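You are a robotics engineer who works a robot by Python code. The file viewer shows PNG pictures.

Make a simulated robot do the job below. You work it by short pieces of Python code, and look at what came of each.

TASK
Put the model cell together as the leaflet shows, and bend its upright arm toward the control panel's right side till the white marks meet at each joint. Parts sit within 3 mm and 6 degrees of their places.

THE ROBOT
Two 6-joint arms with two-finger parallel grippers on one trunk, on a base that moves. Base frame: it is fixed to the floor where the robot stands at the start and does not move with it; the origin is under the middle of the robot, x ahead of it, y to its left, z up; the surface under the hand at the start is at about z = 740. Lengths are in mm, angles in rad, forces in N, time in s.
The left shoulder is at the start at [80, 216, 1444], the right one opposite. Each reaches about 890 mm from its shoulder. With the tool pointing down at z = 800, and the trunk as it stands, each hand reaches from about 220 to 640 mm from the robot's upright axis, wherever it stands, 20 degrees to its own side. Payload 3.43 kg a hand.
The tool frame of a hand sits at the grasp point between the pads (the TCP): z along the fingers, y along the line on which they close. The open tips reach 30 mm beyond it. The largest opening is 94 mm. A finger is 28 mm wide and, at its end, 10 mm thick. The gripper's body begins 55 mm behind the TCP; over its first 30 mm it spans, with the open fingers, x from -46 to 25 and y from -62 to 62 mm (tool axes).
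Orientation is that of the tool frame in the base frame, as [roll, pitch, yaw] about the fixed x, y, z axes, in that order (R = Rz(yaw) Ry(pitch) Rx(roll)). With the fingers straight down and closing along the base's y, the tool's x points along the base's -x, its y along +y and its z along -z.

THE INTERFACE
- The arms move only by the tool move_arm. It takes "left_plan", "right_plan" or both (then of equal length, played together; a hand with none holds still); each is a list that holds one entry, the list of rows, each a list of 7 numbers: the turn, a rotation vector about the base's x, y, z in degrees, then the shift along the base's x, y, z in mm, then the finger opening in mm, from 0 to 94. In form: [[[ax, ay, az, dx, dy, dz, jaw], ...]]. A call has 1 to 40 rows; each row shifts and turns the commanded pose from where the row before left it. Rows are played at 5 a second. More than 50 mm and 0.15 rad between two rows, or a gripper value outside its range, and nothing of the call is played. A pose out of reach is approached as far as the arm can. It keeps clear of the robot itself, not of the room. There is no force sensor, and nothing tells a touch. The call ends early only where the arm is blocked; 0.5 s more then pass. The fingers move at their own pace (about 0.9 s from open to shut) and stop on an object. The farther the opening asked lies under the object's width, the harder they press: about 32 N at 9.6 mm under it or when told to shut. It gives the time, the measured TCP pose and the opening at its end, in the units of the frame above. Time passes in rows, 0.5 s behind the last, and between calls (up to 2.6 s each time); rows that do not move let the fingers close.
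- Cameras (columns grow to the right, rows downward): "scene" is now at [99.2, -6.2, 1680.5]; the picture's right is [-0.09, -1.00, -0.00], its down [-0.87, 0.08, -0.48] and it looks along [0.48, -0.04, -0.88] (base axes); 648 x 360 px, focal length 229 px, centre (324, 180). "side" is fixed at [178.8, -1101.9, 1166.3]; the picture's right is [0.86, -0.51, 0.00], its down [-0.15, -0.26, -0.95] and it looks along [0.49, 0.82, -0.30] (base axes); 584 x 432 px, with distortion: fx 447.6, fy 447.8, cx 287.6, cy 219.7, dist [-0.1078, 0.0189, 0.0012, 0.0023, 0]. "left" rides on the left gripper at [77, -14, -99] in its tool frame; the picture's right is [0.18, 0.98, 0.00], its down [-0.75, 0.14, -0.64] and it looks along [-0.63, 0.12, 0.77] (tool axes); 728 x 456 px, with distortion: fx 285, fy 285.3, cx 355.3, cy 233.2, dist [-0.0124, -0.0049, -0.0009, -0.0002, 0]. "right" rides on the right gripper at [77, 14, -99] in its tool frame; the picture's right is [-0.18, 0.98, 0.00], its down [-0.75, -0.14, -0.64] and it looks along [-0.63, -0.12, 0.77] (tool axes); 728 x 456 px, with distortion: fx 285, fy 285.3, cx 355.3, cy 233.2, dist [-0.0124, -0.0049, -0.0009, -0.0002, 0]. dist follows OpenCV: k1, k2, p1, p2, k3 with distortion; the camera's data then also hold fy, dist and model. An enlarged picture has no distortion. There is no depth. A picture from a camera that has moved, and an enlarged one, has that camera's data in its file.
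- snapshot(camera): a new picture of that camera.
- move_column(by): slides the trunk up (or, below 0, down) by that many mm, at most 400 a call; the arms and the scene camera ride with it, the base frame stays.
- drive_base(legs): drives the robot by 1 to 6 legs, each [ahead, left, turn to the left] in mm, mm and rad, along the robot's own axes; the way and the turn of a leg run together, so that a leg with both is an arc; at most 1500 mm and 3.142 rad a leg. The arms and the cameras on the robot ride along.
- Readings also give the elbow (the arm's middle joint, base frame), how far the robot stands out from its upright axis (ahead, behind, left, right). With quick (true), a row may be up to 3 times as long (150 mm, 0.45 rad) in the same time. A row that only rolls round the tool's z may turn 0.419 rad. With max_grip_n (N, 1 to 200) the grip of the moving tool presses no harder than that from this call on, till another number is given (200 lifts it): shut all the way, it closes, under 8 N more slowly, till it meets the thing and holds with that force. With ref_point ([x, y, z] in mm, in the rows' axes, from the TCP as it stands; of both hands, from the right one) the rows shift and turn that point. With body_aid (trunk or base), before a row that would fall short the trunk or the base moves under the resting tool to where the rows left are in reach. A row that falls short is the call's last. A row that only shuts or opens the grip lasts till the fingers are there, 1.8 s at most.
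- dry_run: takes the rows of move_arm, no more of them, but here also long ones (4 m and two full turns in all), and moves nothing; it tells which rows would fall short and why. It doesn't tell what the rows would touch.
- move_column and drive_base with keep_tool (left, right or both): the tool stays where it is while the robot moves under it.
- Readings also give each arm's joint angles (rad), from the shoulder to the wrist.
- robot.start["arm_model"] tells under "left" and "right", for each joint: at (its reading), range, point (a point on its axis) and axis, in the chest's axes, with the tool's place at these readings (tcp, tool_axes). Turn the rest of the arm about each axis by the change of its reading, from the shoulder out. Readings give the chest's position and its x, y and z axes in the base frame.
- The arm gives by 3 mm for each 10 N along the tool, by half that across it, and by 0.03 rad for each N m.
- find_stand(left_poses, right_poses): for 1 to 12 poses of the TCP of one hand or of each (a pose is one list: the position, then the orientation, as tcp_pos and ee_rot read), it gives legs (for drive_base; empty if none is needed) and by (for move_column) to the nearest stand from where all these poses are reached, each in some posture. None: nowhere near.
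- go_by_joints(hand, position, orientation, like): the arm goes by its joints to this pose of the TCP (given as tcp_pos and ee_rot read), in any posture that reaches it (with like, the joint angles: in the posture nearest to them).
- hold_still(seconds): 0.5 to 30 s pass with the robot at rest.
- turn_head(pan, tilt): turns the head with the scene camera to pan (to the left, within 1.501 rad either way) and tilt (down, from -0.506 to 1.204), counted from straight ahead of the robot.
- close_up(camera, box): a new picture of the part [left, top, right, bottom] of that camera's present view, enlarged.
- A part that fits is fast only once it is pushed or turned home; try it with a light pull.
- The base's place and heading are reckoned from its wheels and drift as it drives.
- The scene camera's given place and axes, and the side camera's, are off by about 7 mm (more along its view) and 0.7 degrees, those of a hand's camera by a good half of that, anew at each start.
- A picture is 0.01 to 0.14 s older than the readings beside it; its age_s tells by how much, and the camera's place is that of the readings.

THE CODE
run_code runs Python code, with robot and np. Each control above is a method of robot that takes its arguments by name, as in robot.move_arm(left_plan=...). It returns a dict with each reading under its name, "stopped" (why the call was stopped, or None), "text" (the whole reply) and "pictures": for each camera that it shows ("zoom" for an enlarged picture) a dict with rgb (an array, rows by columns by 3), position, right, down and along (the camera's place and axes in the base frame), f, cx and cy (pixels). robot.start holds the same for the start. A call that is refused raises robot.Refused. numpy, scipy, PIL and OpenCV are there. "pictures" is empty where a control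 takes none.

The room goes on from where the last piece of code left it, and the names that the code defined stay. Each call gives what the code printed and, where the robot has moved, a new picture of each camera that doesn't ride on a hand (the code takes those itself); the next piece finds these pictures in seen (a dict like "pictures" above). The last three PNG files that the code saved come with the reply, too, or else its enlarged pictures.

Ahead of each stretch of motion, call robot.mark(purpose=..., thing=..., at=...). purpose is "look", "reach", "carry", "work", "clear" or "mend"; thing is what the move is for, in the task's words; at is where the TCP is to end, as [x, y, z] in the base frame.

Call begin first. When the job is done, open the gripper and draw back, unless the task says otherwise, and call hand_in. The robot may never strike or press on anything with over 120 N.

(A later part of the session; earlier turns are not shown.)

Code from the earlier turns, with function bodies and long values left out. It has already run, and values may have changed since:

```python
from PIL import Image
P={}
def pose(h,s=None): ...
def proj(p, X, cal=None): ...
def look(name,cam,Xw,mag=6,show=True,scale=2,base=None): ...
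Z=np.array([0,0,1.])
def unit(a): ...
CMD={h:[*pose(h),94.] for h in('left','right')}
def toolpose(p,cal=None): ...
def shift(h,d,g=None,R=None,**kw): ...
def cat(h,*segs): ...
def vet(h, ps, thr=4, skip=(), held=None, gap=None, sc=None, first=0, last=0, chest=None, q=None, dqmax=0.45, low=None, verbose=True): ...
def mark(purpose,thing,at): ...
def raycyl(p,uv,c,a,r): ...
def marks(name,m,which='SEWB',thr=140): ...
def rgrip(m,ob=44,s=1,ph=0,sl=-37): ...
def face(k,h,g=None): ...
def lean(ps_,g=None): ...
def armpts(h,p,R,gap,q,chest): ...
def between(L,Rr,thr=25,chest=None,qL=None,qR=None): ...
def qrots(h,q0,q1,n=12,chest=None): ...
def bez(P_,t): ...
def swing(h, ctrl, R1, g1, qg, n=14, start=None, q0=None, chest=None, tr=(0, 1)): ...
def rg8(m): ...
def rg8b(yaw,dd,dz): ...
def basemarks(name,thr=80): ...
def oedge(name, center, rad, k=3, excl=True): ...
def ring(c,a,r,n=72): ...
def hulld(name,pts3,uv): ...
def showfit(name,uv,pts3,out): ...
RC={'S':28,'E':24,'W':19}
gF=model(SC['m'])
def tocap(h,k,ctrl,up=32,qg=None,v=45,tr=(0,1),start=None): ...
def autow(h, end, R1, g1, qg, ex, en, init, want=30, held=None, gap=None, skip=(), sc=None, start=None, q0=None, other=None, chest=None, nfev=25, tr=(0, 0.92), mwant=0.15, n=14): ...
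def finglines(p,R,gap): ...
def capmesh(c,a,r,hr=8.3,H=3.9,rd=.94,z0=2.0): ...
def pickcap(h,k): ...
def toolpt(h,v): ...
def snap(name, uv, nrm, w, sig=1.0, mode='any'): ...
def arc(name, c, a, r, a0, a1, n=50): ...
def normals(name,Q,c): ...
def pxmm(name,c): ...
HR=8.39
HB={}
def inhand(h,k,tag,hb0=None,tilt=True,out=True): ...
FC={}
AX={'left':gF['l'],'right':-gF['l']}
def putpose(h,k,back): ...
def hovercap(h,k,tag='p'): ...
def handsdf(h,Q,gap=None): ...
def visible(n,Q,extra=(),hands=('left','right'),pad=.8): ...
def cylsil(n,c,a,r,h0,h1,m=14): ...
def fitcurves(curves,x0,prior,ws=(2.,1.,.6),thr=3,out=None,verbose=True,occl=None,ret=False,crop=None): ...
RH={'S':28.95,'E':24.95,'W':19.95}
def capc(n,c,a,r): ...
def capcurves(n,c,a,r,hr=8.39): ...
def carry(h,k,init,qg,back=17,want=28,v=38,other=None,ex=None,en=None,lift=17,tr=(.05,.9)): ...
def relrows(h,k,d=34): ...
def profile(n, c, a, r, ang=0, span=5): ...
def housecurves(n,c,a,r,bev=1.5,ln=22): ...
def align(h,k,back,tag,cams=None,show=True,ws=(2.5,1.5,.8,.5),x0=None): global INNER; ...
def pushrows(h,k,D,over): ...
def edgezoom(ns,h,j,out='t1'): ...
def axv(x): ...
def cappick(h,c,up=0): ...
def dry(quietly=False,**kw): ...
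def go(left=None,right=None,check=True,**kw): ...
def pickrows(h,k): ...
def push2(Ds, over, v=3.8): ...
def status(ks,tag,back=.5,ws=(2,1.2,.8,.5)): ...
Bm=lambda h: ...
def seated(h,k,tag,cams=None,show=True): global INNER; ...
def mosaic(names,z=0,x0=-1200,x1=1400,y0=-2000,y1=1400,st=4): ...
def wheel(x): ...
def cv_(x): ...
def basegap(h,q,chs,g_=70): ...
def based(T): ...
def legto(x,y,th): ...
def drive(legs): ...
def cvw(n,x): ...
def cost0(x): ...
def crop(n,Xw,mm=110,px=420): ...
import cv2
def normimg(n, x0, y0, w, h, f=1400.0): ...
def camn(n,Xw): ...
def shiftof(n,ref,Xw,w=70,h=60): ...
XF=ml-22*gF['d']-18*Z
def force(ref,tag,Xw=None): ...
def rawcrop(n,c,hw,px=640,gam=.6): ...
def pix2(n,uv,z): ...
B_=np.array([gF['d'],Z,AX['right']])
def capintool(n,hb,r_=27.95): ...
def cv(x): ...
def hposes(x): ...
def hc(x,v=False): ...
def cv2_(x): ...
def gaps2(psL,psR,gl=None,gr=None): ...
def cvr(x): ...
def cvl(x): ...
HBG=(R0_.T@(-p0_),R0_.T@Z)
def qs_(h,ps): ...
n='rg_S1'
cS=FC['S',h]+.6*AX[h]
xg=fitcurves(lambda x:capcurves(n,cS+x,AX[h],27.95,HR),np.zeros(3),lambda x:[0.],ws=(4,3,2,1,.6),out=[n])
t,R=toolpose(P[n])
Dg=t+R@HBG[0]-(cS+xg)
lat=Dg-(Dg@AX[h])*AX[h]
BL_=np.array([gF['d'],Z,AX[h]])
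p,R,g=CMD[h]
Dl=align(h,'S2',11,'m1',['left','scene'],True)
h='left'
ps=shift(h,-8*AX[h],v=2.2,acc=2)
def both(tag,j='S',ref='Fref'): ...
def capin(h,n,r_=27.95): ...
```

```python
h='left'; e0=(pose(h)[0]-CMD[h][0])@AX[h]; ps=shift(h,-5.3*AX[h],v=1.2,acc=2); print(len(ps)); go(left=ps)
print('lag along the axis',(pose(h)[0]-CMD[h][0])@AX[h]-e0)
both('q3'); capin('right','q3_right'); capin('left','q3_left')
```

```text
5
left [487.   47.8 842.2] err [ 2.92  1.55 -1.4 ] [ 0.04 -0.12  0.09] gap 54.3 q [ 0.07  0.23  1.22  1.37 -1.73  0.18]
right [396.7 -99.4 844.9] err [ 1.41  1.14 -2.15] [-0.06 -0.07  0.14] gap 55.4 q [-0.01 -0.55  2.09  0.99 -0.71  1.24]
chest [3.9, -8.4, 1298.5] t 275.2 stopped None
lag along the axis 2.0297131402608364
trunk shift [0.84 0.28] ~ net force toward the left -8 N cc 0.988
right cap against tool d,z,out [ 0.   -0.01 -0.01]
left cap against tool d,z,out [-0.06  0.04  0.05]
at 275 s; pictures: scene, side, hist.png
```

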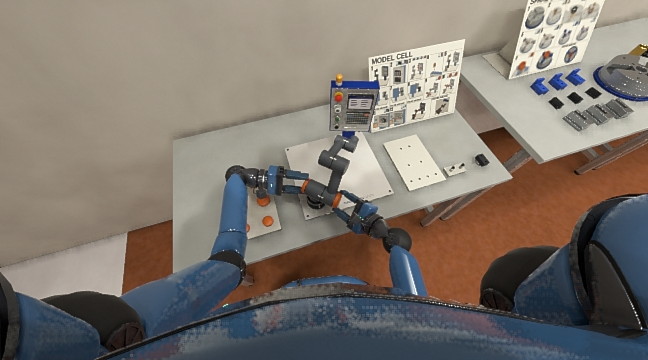

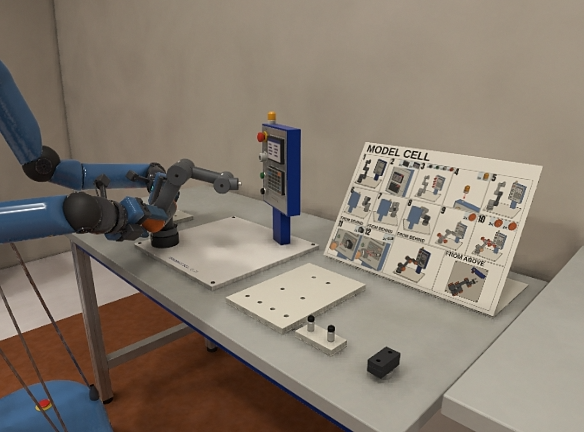

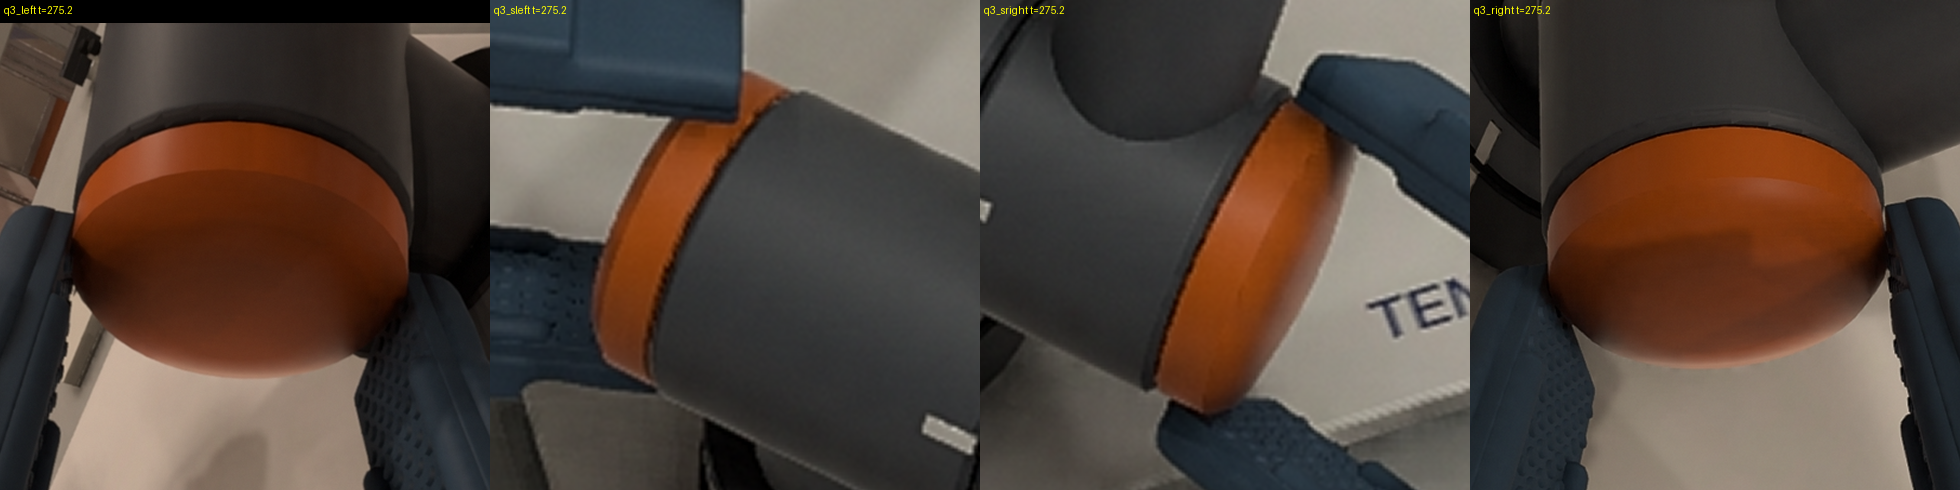

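```python
def gapprof(n,j,h,angs,L=5):
    # colour profile along the axis across the joint line, on the housing's surface radius
    p=P[n]; s=np.arange(-L,L+8,.05); o=[]
    for a in angs:
        Q=FC[j,h]+RC[j]*lean(a)+s[:,None]*AX[h]; uv=proj(p,Q)/p['scale']; o.append(cv2.remap(p['rgb'].astype(np.float32),uv[None,:,0].astype(np.float32),uv[None,:,1].astype(np.float32),cv2.INTER_LINEAR)[0])
    return np.array(o)
names=['q2_sleft','q3_sleft','kS2_scene','hS2_scene','gS2_scene','eS2_scene','bS2_scene']
Image.fromarray(np.vstack([np.hstack([rawcrop(n,camn(n,FC['S','left']+28*lean(40)),.014,280) for n in names]),np.hstack([rawcrop(n,camn(n,FC['S','left']+28*lean(22)),.05,280) for n in['q2_left','q3_left','hS2_left','hS2_left','gS2_left','eS2_left','bS2_left']])])).save('hist.png')
```

```text
at 275 s; pictures: hist.png
```

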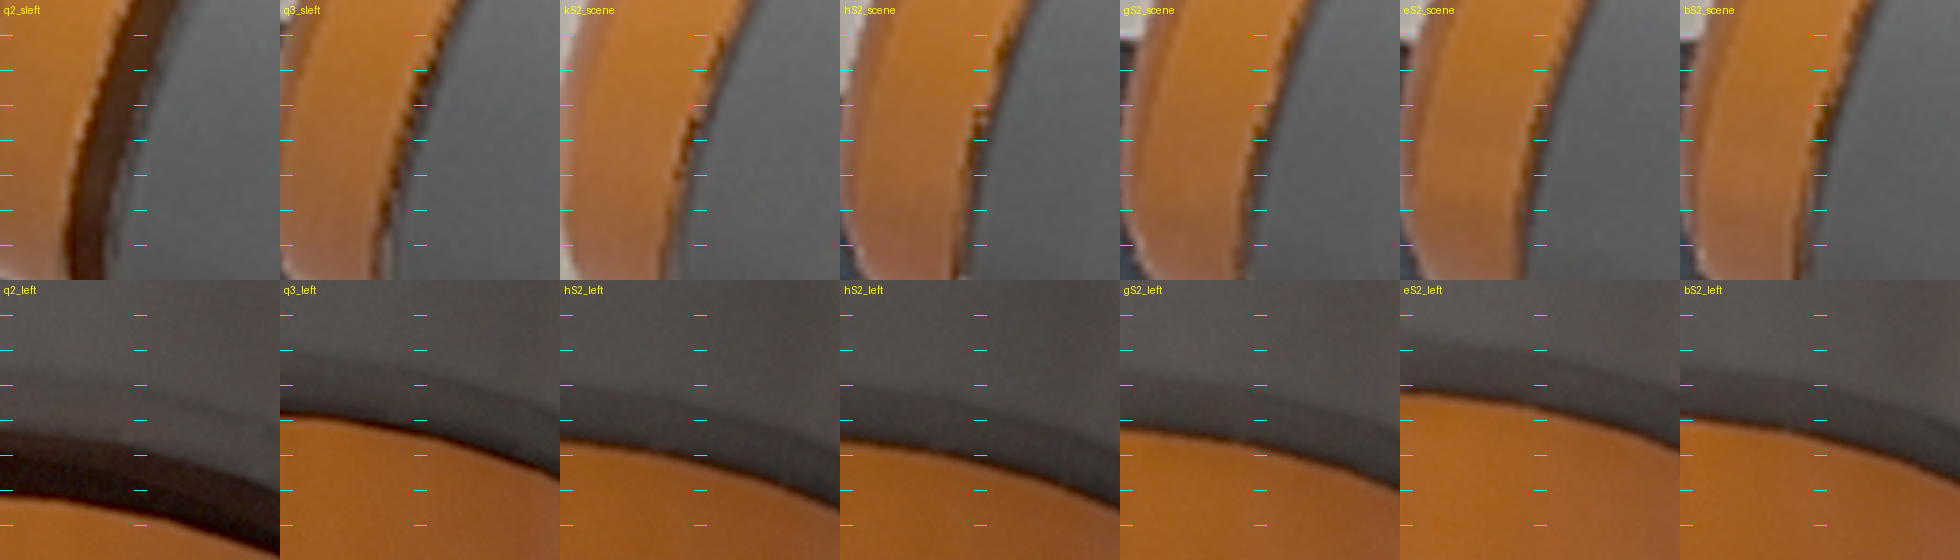

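```python
h='left'; ps=shift(h,-2*AX[h],v=.7,acc=2); print(len(ps)); go(left=ps)
print('lag along the axis',(pose(h)[0]-CMD[h][0])@AX[h]-e0)
both('q4'); capin('right','q4_right'); capin('left','q4_left')
def gaprow(tags,j='S',psl=22,psr=50):
    return np.vstack([np.hstack([rawcrop(n,camn(n,FC[j,h]+RC[j]*lean(a)),hw,280) for n in [t+sfx for t in tags]]) for sfx,h,a,hw in(('_sleft','left',40,.014),('_left','left',psl,.05),('_sright','right',60,.014),('_right','right',psr,.05))])
Image.fromarray(gaprow(['q2','q3','q4'])).save('hist.png')
```

```text
3
left [487.   47.8 842.4] err [ 3.97  3.25 -1.2 ] [ 0.15 -0.07  0.22] gap 53.9 q [ 0.07  0.23  1.22  1.37 -1.73  0.19]
right [396.7 -99.4 844.9] err [ 1.41  1.14 -2.15] [-0.09  0.01  0.16] gap 55.4 q [-0.01 -0.55  2.09  0.99 -0.71  1.24]
chest [4.4, -7.9, 1298.5] t 276.0 stopped None
lag along the axis 4.0297131402608235
trunk shift [1.22 0.54] ~ net force toward the left -12 N cc 0.995
right cap against tool d,z,out [-0.01  0.04  0.05]
left cap against tool d,z,out [-0.17 -0.02  0.19]
at 276 s; pictures: scene, side, hist.png
```

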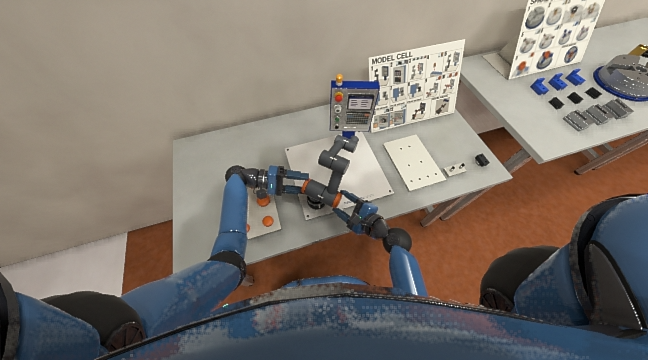

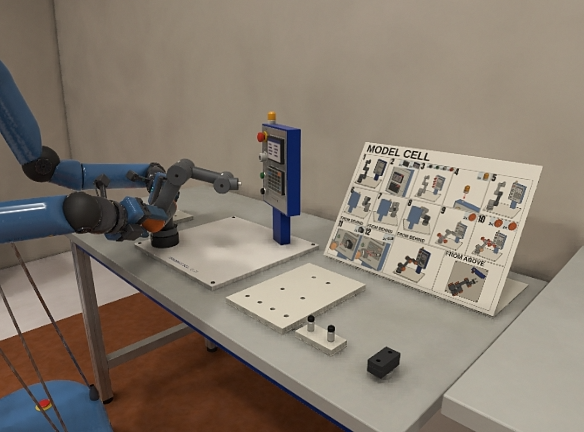

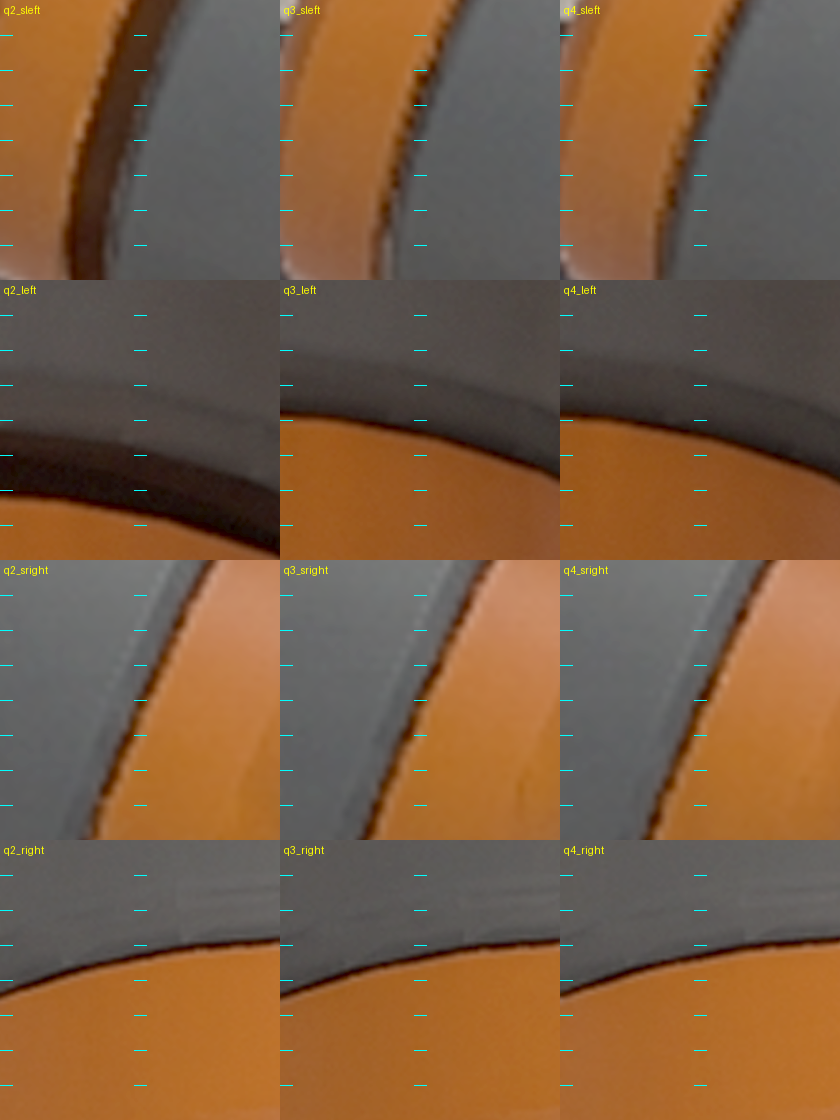

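```python
go(left=shift('left',3.9*AX['left'],v=1.4,acc=2)); force('Fref','q5')
def slide(hs,d,N,wait=4,v=1.):
    pl_={}
    for h in hs:
        p,R,g=CMD[h]; n=int(np.ceil(d/v)); pl_[h]=[(p,R,g)]*wait+[(p+d*(i+1)/n*AX[h],R,g) for i in range(n)]
    return go(**pl_,max_grip_n=N)
mark('work','large orange cap',CMD['left'][0]+3*AX['left']); slide(['left','right'],3,1.5)
both('q6'); capin('right','q6_right'); capin('left','q6_left')
Image.fromarray(gaprow(['q3','q4','q6'])).save('hist2.png')
```

```text
left [487.   47.8 842.4] err [ 1.93 -0.07 -1.2 ] [ 0.15 -0.07  0.22] gap 53.9 q [ 0.07  0.23  1.22  1.37 -1.73  0.18]
right [396.7 -99.4 844.9] err [ 1.41  1.14 -2.15] [-0.06 -0.07  0.14] gap 55.4 q [-0.01 -0.55  2.09  0.99 -0.71  1.24]
chest [3.9, -8.8, 1298.5] t 276.8 stopped None
trunk shift [0.4  0.49] ~ net force toward the left -4 N cc 0.996
left [486.5  47.8 842.5] err [-0.13 -2.63 -1.1 ] [0.21 0.27 0.03] gap 55.2 q [ 0.07  0.23  1.21  1.37 -1.74  0.19]
right [ 393.5 -103.8  844.3] err [-0.22 -0.7  -2.75] [0.08 0.06 0.22] gap 55.5 q [ 0.01 -0.56  2.09  1.   -0.72  1.23]
chest [2.3, -11.5, 1299.3] t 279.5 stopped None
trunk shift [-0.04  0.04] ~ net force toward the left 0 N cc 0.997
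right cap against tool d,z,out [-0.48  0.8   0.91]
left cap against tool d,z,out [ 0.44 -0.3   0.34]
at 279 s; pictures: scene, side, hist.png, hist2.png
```

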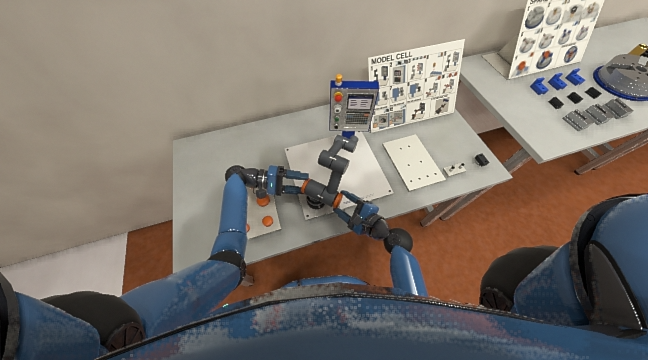

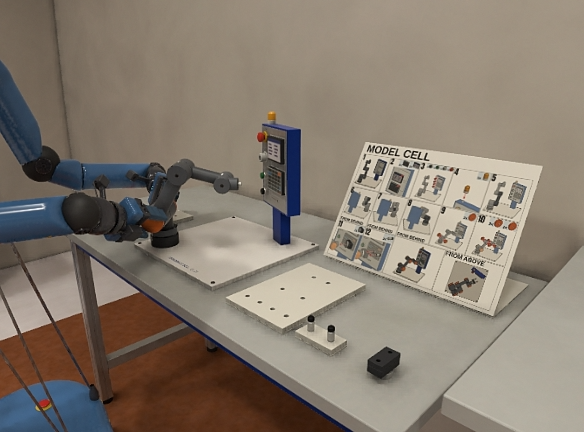

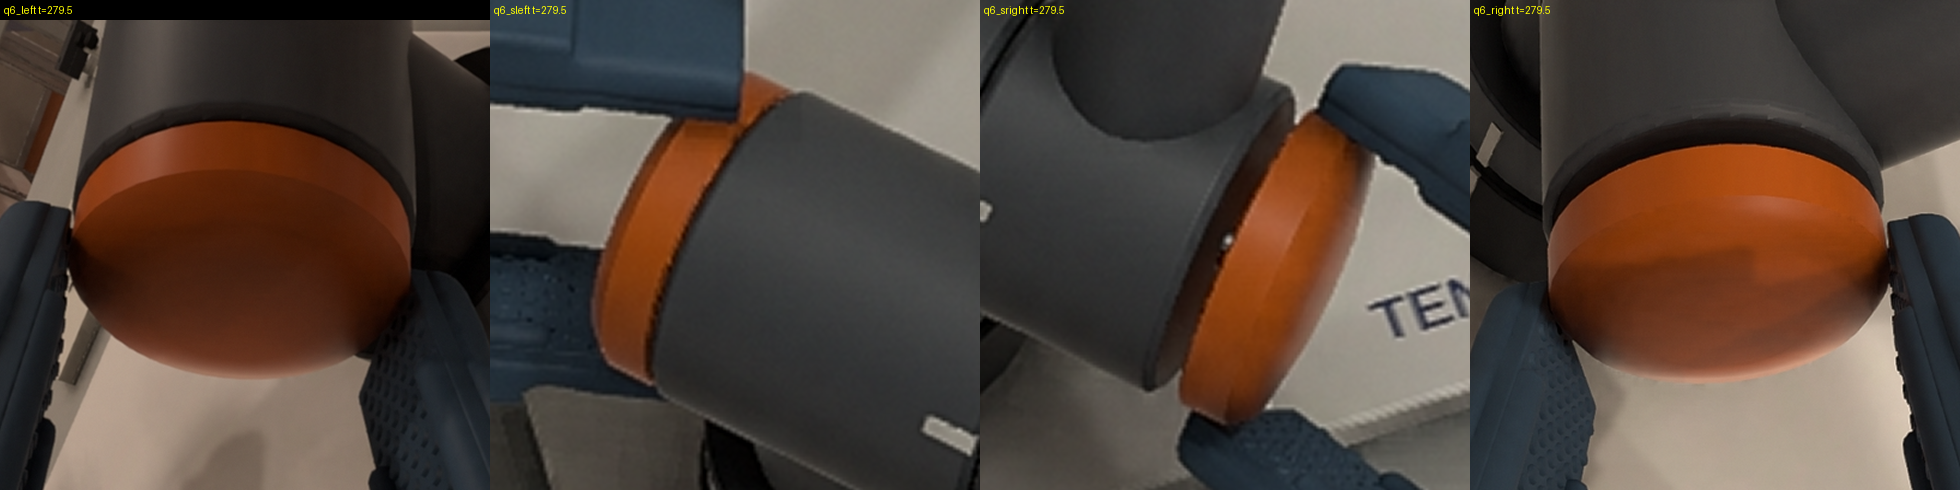

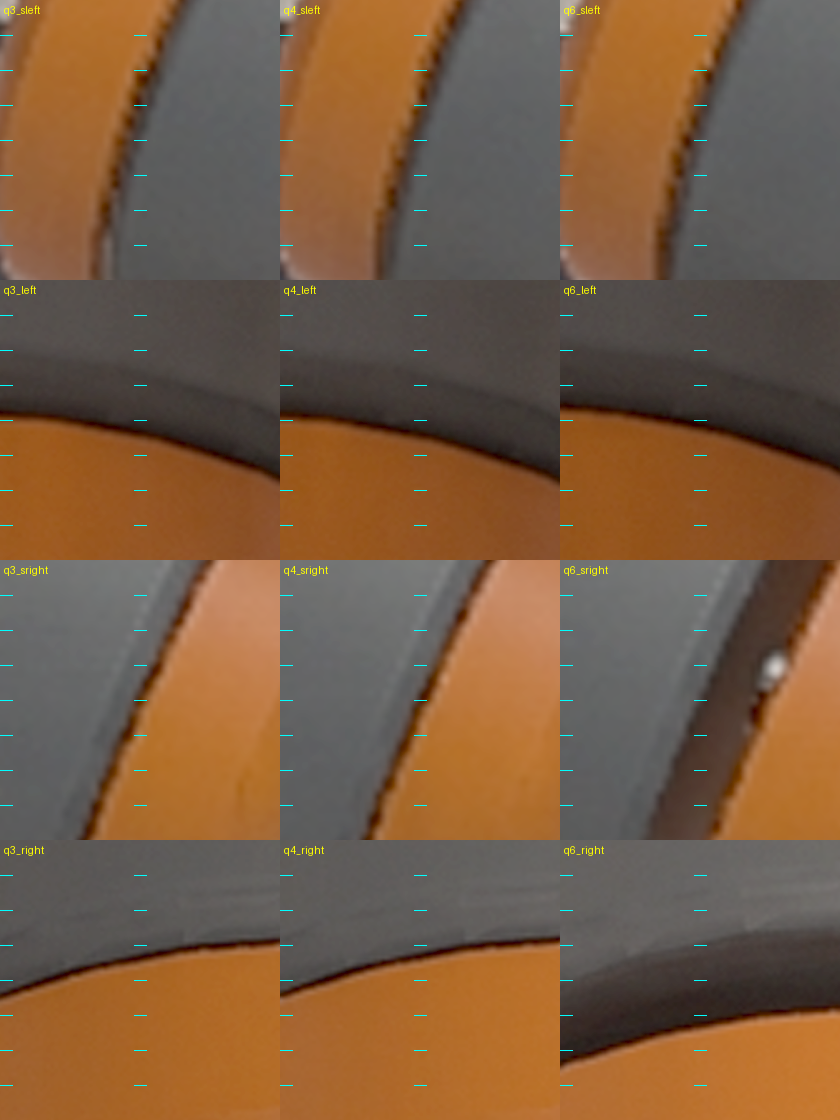

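```python
def edgepos(n,j,h,angs):
    # position of the cap's dome-side silhouette / rim edges along the axis, against the housing's marks
    out=[]
    return out
def relshift(n,ref,Xa,Xb,wa=50,wb=90):
    sa,ca,_,_=shiftof(n,ref,Xa,wa,wa); sb,cb,_,_=shiftof(n,ref,Xb,wb,wb); s=(sa-sb)/1400*905
    ax=unit(camn(ref,Xa+AX['left'])-camn(ref,Xa)); return np.round([s@ax,s@[-ax[1],ax[0]]],2),round(ca,3),round(cb,3)
XL=FC['S','left']+7*AX['left']+28*lean(75); XHL=FC['S','left']-16*AX['left']+29*lean(-25)
for n in['mS1_scene','kS2_scene','q3_sleft','q4_sleft','q6_sleft']:
    try: print(n,relshift(n,'hv2S1_scene',XL,XF,30))
    except Exception as e: print(n,'x')
rows_=[]
for n in['hv2S1_scene','kS2_scene','q3_sleft','q4_sleft','q6_sleft']:
    s,cc,_,_=shiftof(n,'hv2S1_scene',XF,90,90); c=camn('hv2S1_scene',FC['S','left']+3*AX['left'])+s/1400
    rows_.append(np.vstack([rawcrop(n,c+[0.012,-.027],.011,390),rawcrop(n,c+[-.009,.001],.011,390),rawcrop(n,c+[-.014,.024],.011,390)]))
Image.fromarray(np.hstack(rows_)).save('hist.png')
```

```text
mS1_scene (array([0.01, 0.01]), 1.0, 1.0)
kS2_scene (array([ 0.01, -0.97]), 0.994, 0.979)
q3_sleft (array([ 0.48, -1.67]), 0.932, 0.986)
q4_sleft (array([ 0.58, -2.12]), 0.951, 0.986)
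q6_sleft (array([ 0.57, -3.23]), 0.949, 0.983)
at 279 s; pictures: hist.png
```

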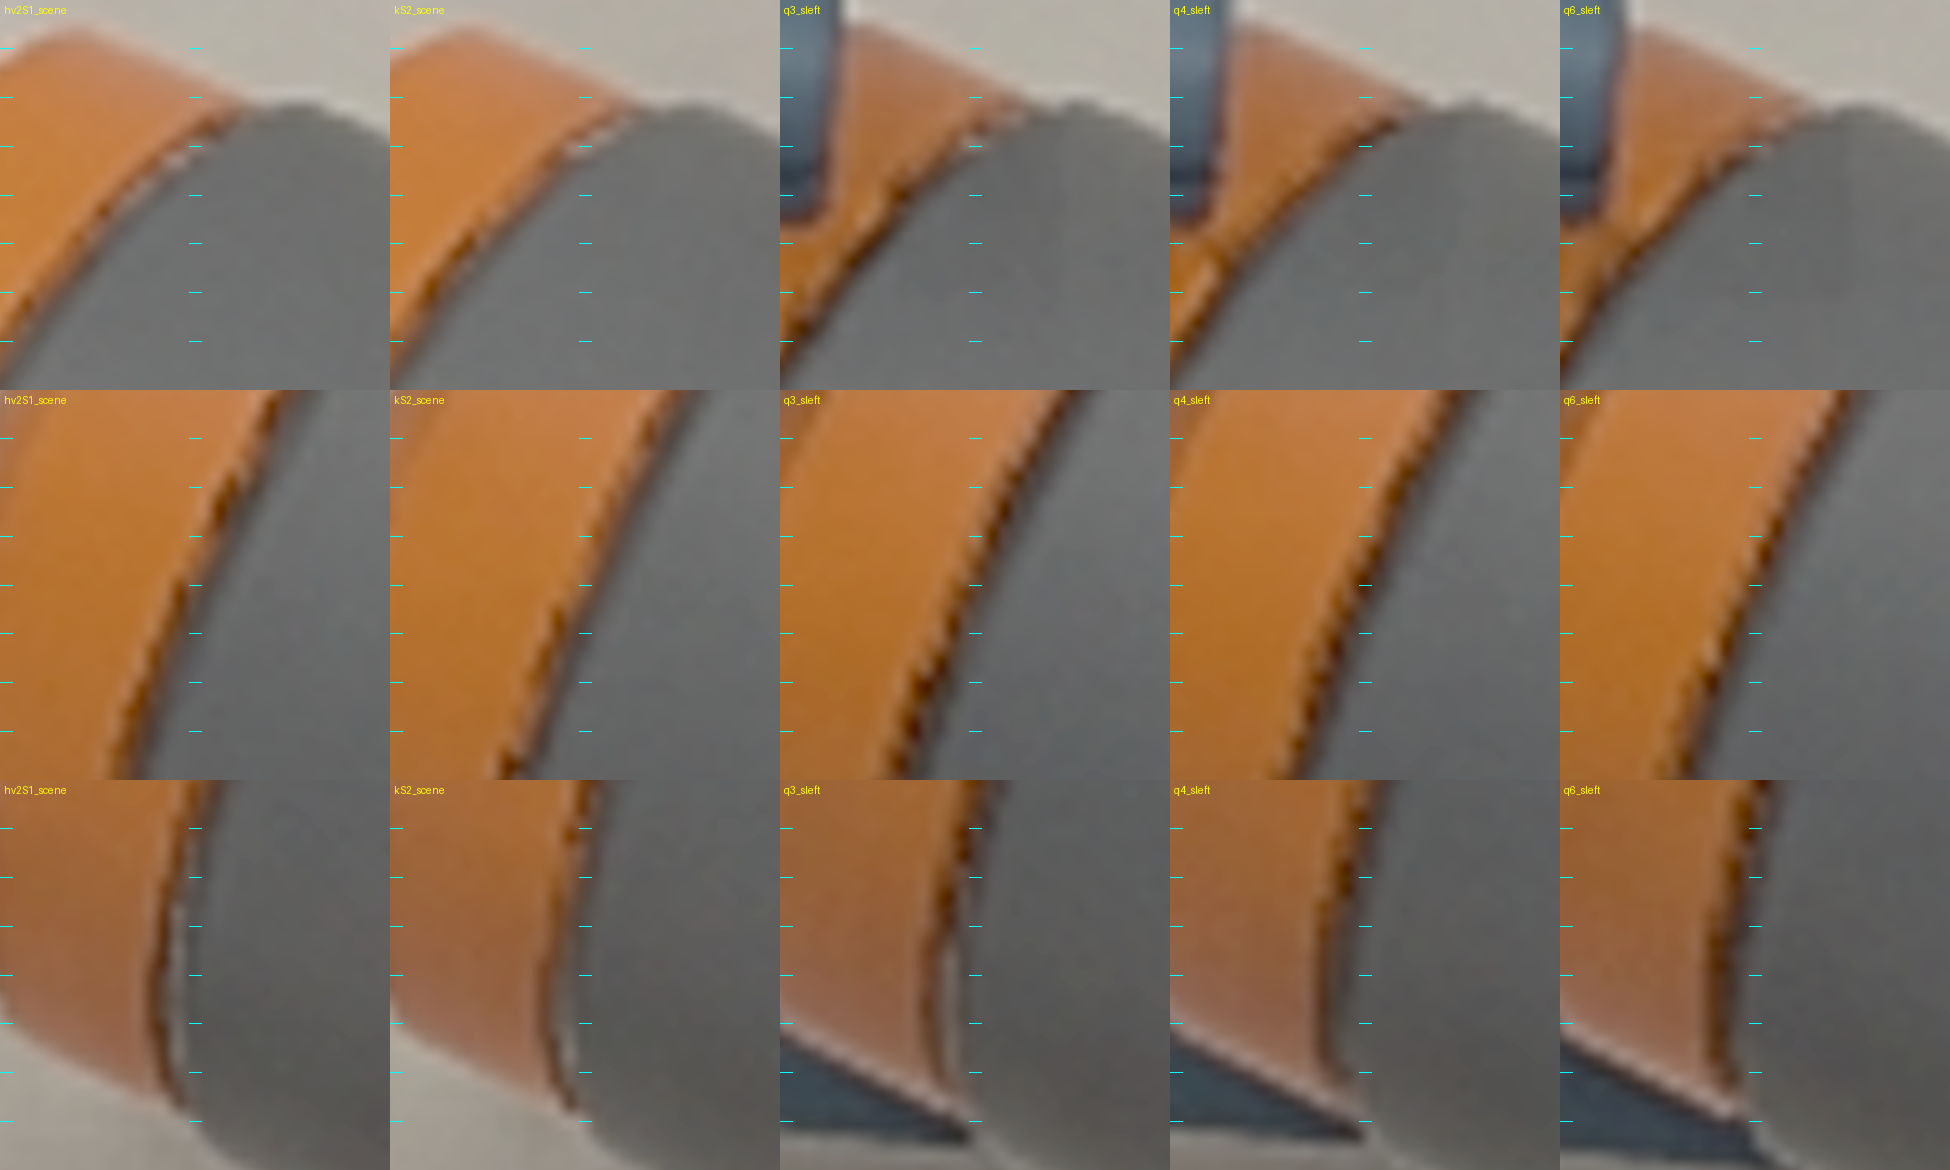

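```python
def outby(n,ref,h,j='S'):
    # how far the cap has moved outward against its housing between two scene pictures (mm)
    o=[]; s=np.arange(-14,22,.05)
    for m in(ref,n):
        p=P[m]; sh=shiftof(m,ref,XF,90,90)[0]/1400; pr=[]
        for a in np.arange(40,100,3):
            c=np.array([camn(ref,FC[j,h]+RC[j]*lean(a)+x*AX[h]) for x in(s[0],s[-1])])+sh; uv=(c[0]+(c[1]-c[0])*((s-s[0])/(s[-1]-s[0]))[:,None])*p['f']+[p['cx'],p['cy']]
            v=cv2.remap(p['rgb'].astype(np.float32),uv[None,:,0].astype(np.float32),uv[None,:,1].astype(np.float32),cv2.INTER_LINEAR)[0]; pr.append(v[:,0]-v[:,2])
        pr=np.mean(pr,0); o.append(s[np.argmax(pr>.62*pr.max())])
    return round(o[1]-o[0],2)
gr=outby('q6_sright','q4_sright','right'); print('right cap out by',gr,'left',outby('q6_sleft','q4_sleft','left'),outby('q2_sleft','q4_sleft','left'))
def lin(h,d,n,pre=0): p,R,g=CMD[h]; return [(p,R,g)]*pre+[(p+d*(i+1)/n*AX[h],R,g) for i in range(n)]
p,R,g=CMD['right']; psR=[(p-x*AX['right'],R,g) for x in np.r_[np.linspace(0,gr-1.2,3)[1:],gr-1.2+.7*np.arange(1,5)]]
psL=lin('left',-3.2,6)
mark('mend','large orange cap',psR[-1][0]); go(left=psL,right=psR)
both('q7'); capin('right','q7_right'); capin('left','q7_left'); print('right',outby('q7_sright','q4_sright','right'),'left',outby('q7_sleft','q4_sleft','left'))
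```

```text
right cap out by 4.1 left -0.1 3.25
left [486.2  46.9 842.9] err [ 1.24 -0.8  -0.7 ] [ 0.1   0.05 -0.05] gap 55.3 q [ 0.07  0.23  1.22  1.37 -1.74  0.18]
right [396.3 -99.3 844.6] err [-0.4  -1.06 -2.45] [0.08 0.06 0.1 ] gap 55.6 q [-0.02 -0.55  2.09  0.98 -0.7   1.26]
chest [2.6, -11.4, 1299.3] t 281.1 stopped None
trunk shift [0.19 0.16] ~ net force toward the left -2 N cc 0.993
right cap against tool d,z,out [-0.1   0.09  0.45]
left cap against tool d,z,out [ 0.75 -0.44  0.45]
right -0.45 left 0.05
at 281 s; pictures: scene, side, hist.png
```

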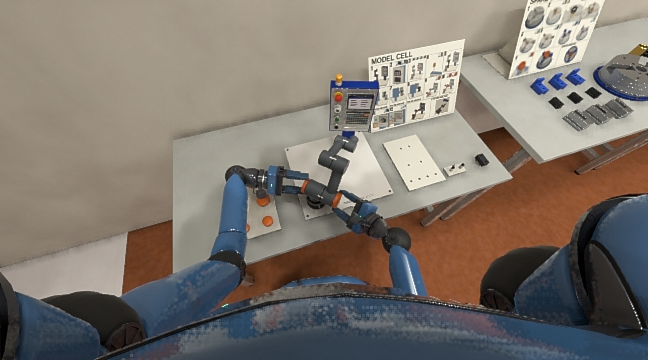

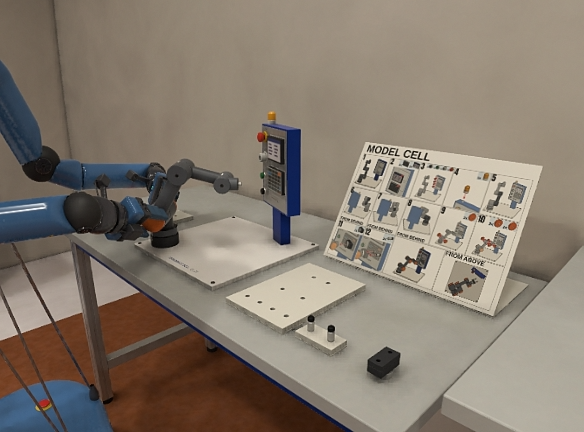

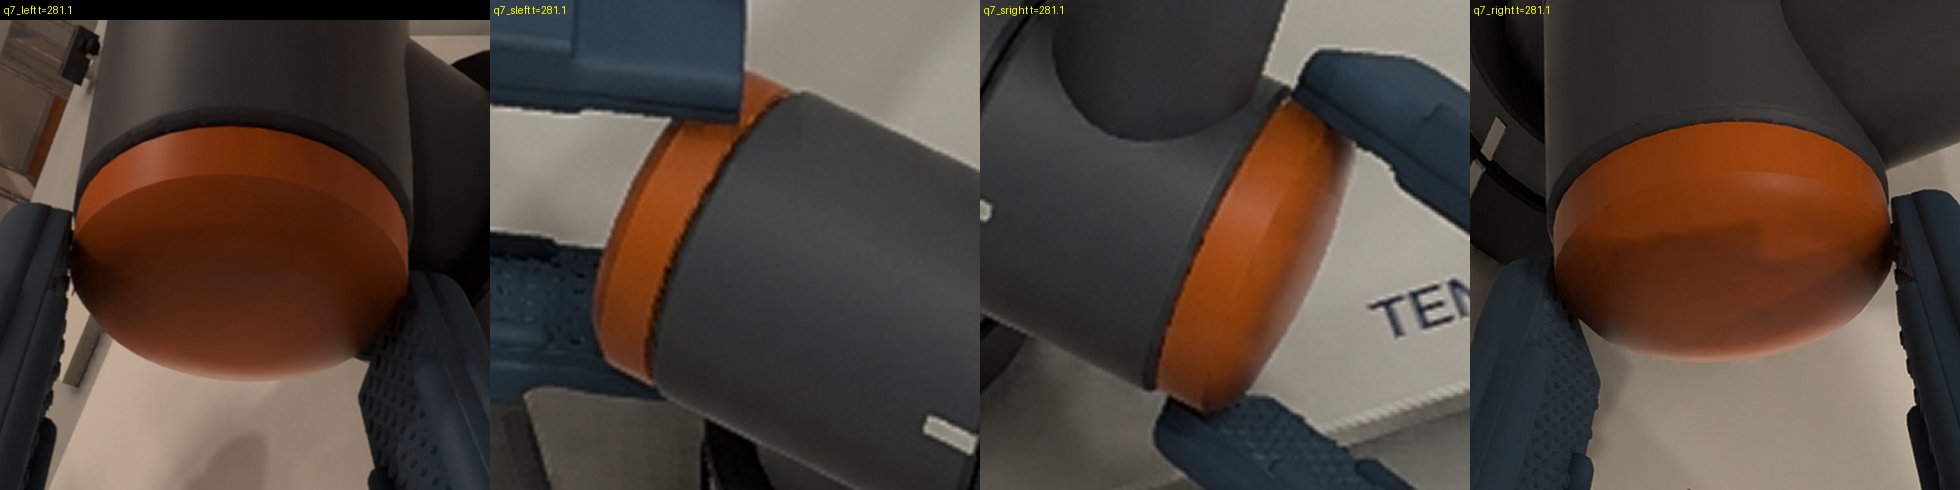

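```python
def depth(n,h,j='S',ref='q4_sright'):
    # orange edge against the housing's own white marks / seam, along the axis (mm), by the picture's own scale
    p=P[n]; s=np.arange(-60,22,.04); o=[]
    pr=[]
    for a in np.arange(45,80,2.5):
        uv=proj(p,FC[j,h]+RC[j]*lean(a)+s[:,None]*AX[h])/p['scale']; v=cv2.remap(p['rgb'].astype(np.float32),uv[None,:,0].astype(np.float32),uv[None,:,1].astype(np.float32),cv2.INTER_CUBIC)[0]; pr.append(v)
    pr=np.mean(pr,0); col=pr[:,0]-pr[:,2]; g=pr.mean(1); e=s[np.argmax(col>.62*col.max())]
    k=(s>-60)&(s<-38); w=np.clip(np.median(g[k])*.8-g[k],0,None)**2; seam=(w*s[k]).sum()/w.sum()
    return round(e-seam,2)
print('right',[(n,depth(n,'right')) for n in['bS1_scene','cS1_scene','eS1_scene','fS1_scene','gS1_scene','ppS1_scene','pqS1_scene','prS1_scene','ptS1_scene','pu_scene','pv5','q2_sright','q3_sright','q4_sright','q6_sright','q7_sright']])
print('left',[(n,depth(n,'left')) for n in['bS2_scene','cS2_scene','eS2_scene','fS2_scene','gS2_scene','hS2_scene','kS2_scene','hv2S1_scene','q2_sleft','q3_sleft','q4_sleft','q6_sleft','q7_sleft']])
```

```text
right [('bS1_scene', np.float64(44.93)), ('cS1_scene', np.float64(45.1)), ('eS1_scene', np.float64(45.1)), ('fS1_scene', np.float64(45.19)), ('gS1_scene', np.float64(44.79)), ('ppS1_scene', np.float64(44.76)), ('pqS1_scene', np.float64(44.98)), ('prS1_scene', np.float64(45.03)), ('ptS1_scene', np.float64(45.08)), ('pu_scene', np.float64(45.01)), ('pv5', np.float64(45.0)), ('q2_sright', np.float64(44.99)), ('q3_sright', np.float64(45.01)), ('q4_sright', np.float64(45.07)), ('q6_sright', np.float64(49.32)), ('q7_sright', np.float64(44.64))]
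left [('bS2_scene', np.float64(60.28)), ('cS2_scene', np.float64(63.32)), ('eS2_scene', np.float64(60.47)), ('fS2_scene', np.float64(63.81)), ('gS2_scene', np.float64(60.3)), ('hS2_scene', np.float64(60.46)), ('kS2_scene', np.float64(60.73)), ('hv2S1_scene', np.float64(60.96)), ('q2_sleft', np.float64(64.29)), ('q3_sleft', np.float64(61.1)), ('q4_sleft', np.float64(61.05)), ('q6_sleft', np.float64(60.98)), ('q7_sleft', np.float64(61.05))]
at 281 s; pictures: none, as the robot has not moved
```

```python
go(right=lin('right',-1.2,3,pre=2),max_grip_n=8)
both('q8'); capin('right','q8_right'); capin('left','q8_left'); print('right',depth('q8_sright','right'),'left',depth('q8_sleft','left'))
Image.fromarray(gaprow(['q4','q7','q8'])).save('hist2.png')
```

```text
left [486.2  46.9 842.9] err [ 1.24 -0.8  -0.7 ] [ 0.1   0.05 -0.05] gap 55.2 q [ 0.07  0.23  1.21  1.37 -1.74  0.18]
right [396.3 -99.  844.4] err [-1.02 -1.79 -2.65] [0.04 0.18 0.22] gap 55.0 q [-0.02 -0.55  2.09  0.98 -0.7   1.26]
chest [2.6, -11.2, 1299.3] t 282.2 stopped None
trunk shift [0.15 0.18] ~ net force toward the left -2 N cc 0.994
right cap against tool d,z,out [-0.04  0.06  1.5 ]
left cap against tool d,z,out [ 0.82 -0.48  0.46]
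right 44.73 left 61.01
at 282 s; pictures: scene, side, hist.png, hist2.png
```

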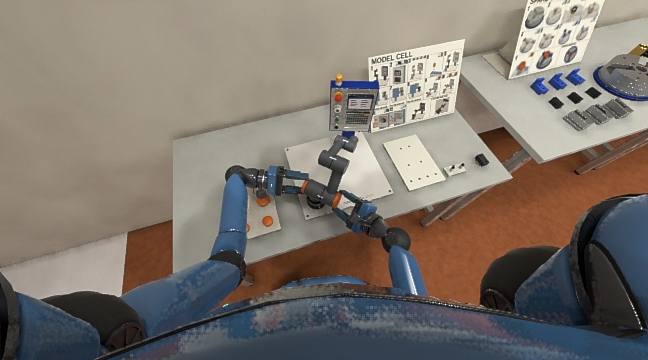

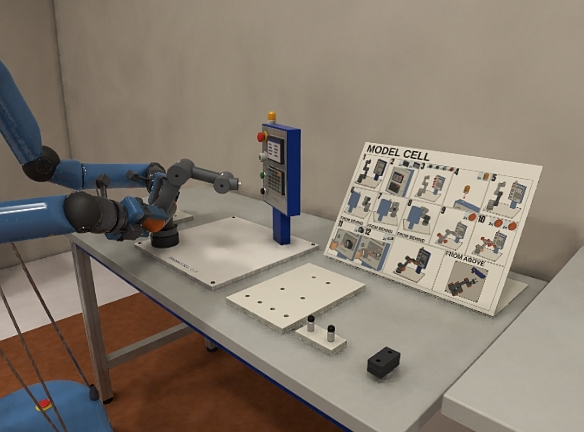

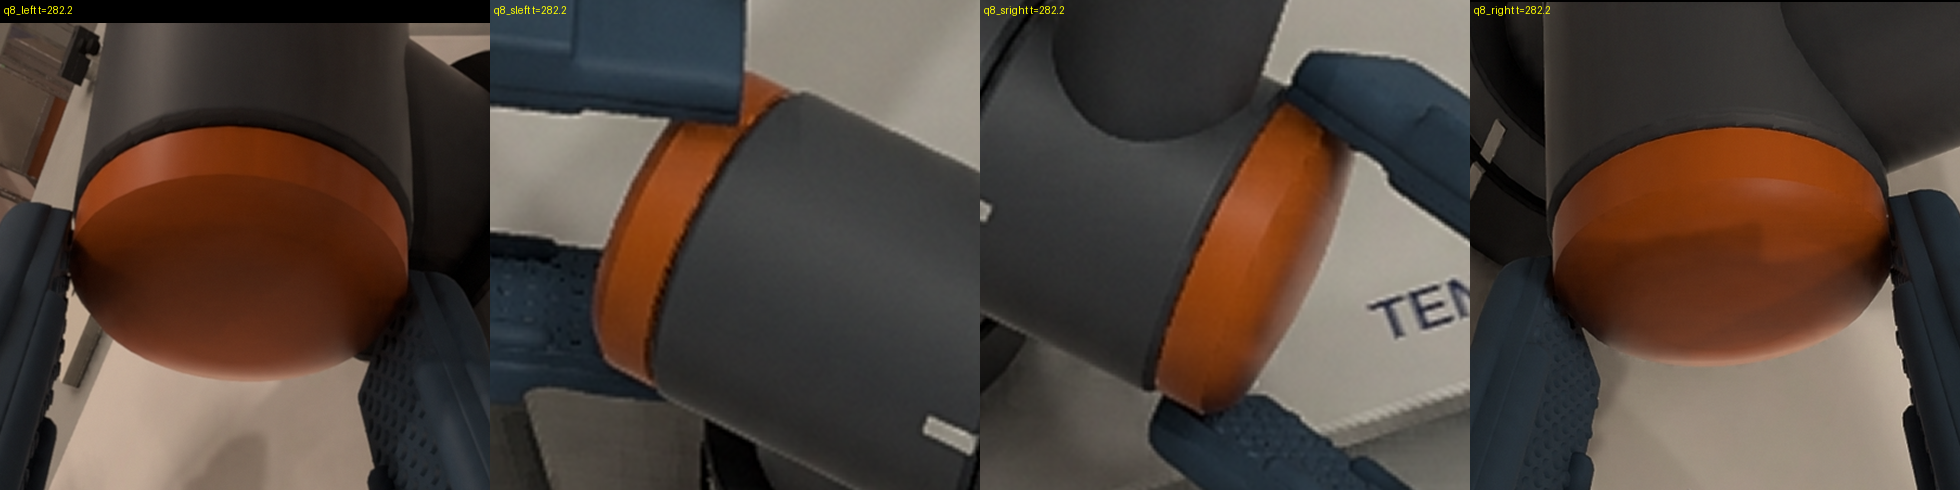

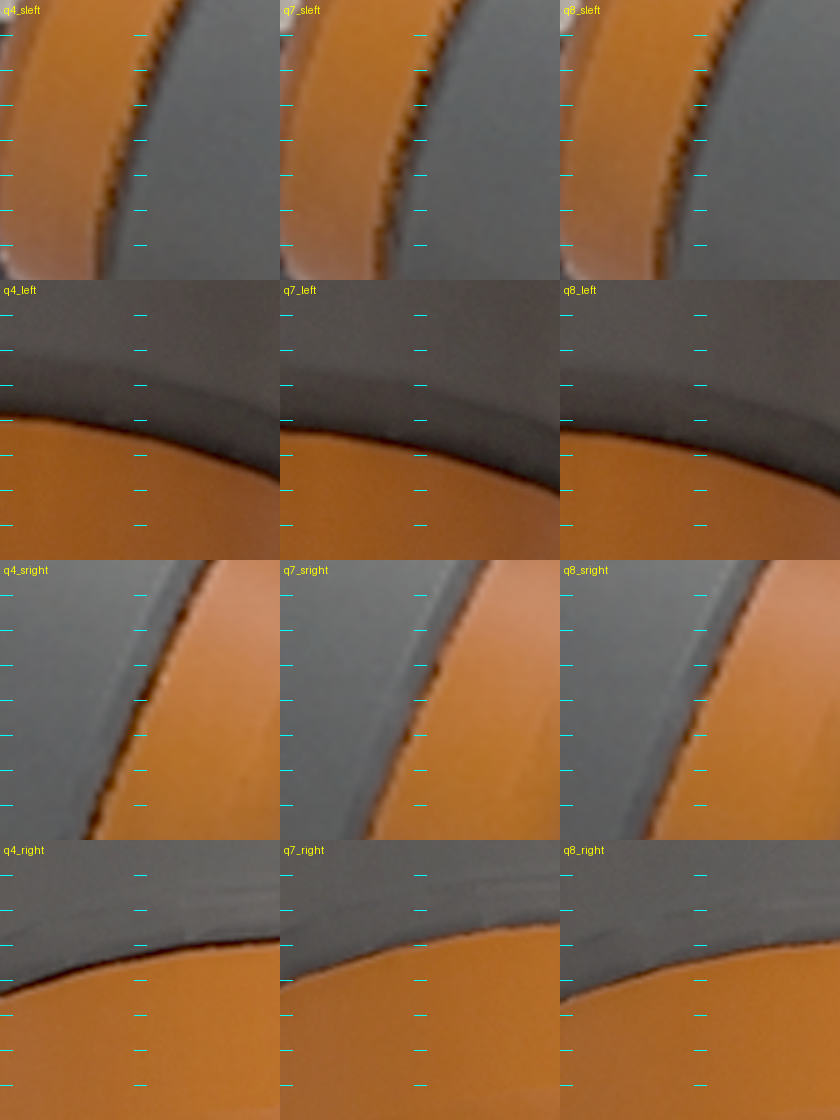

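```python
look('q8_side','side',FC['S','right'],6,False)
c=camn('pv4',FC['S','right']+4*AX['right'])
Image.fromarray(np.vstack([np.hstack([rawcrop(n,c,.04,640,.8) for n in['ppS1_side','pv4','q8_side']]),np.hstack([rawcrop(n,camn(n,FC['S','right']+3*AX['right'])*0+camn('pv5',FC['S','right']+3*AX['right'])+shiftof(n,'pv5',XF,90,90)[0]/1400,.04,640,.8) for n in['ppS1_scene','pv5','q8_sright']])])).save('hist.png')
def capside(n):
    c0=FC['S','right']+.6*AX['right']; a=AX['right']
    def cv(x):
        c=c0+x[0]*gF['d']+x[1]*Z; Q=np.array([c+HR*a+27.95*lean(t) for t in np.linspace(-115,-35,30)]); Q2=np.array([c+27.95*lean(t) for t in np.linspace(-178,-125,20)])
        return [(n,Q,c+HR*a,'any',1),(n,Q2,c,'any',1)]
    return fitcurves(cv,np.zeros(2),lambda x:[0.],ws=(3,2,1),verbose=False).round(2)
for n in['bS1_side','cS1_side','ppS1_side','pv4','q8_side']: print(n,capside(n))
```

```text
bS1_side [ 0.02 -0.09]
cS1_side [-0.17 -0.16]
ppS1_side [-0.07  0.24]
pv4 [-0.16 -0.18]
q8_side [ 0.06 -0.1 ]
at 282 s; pictures: hist.png
```

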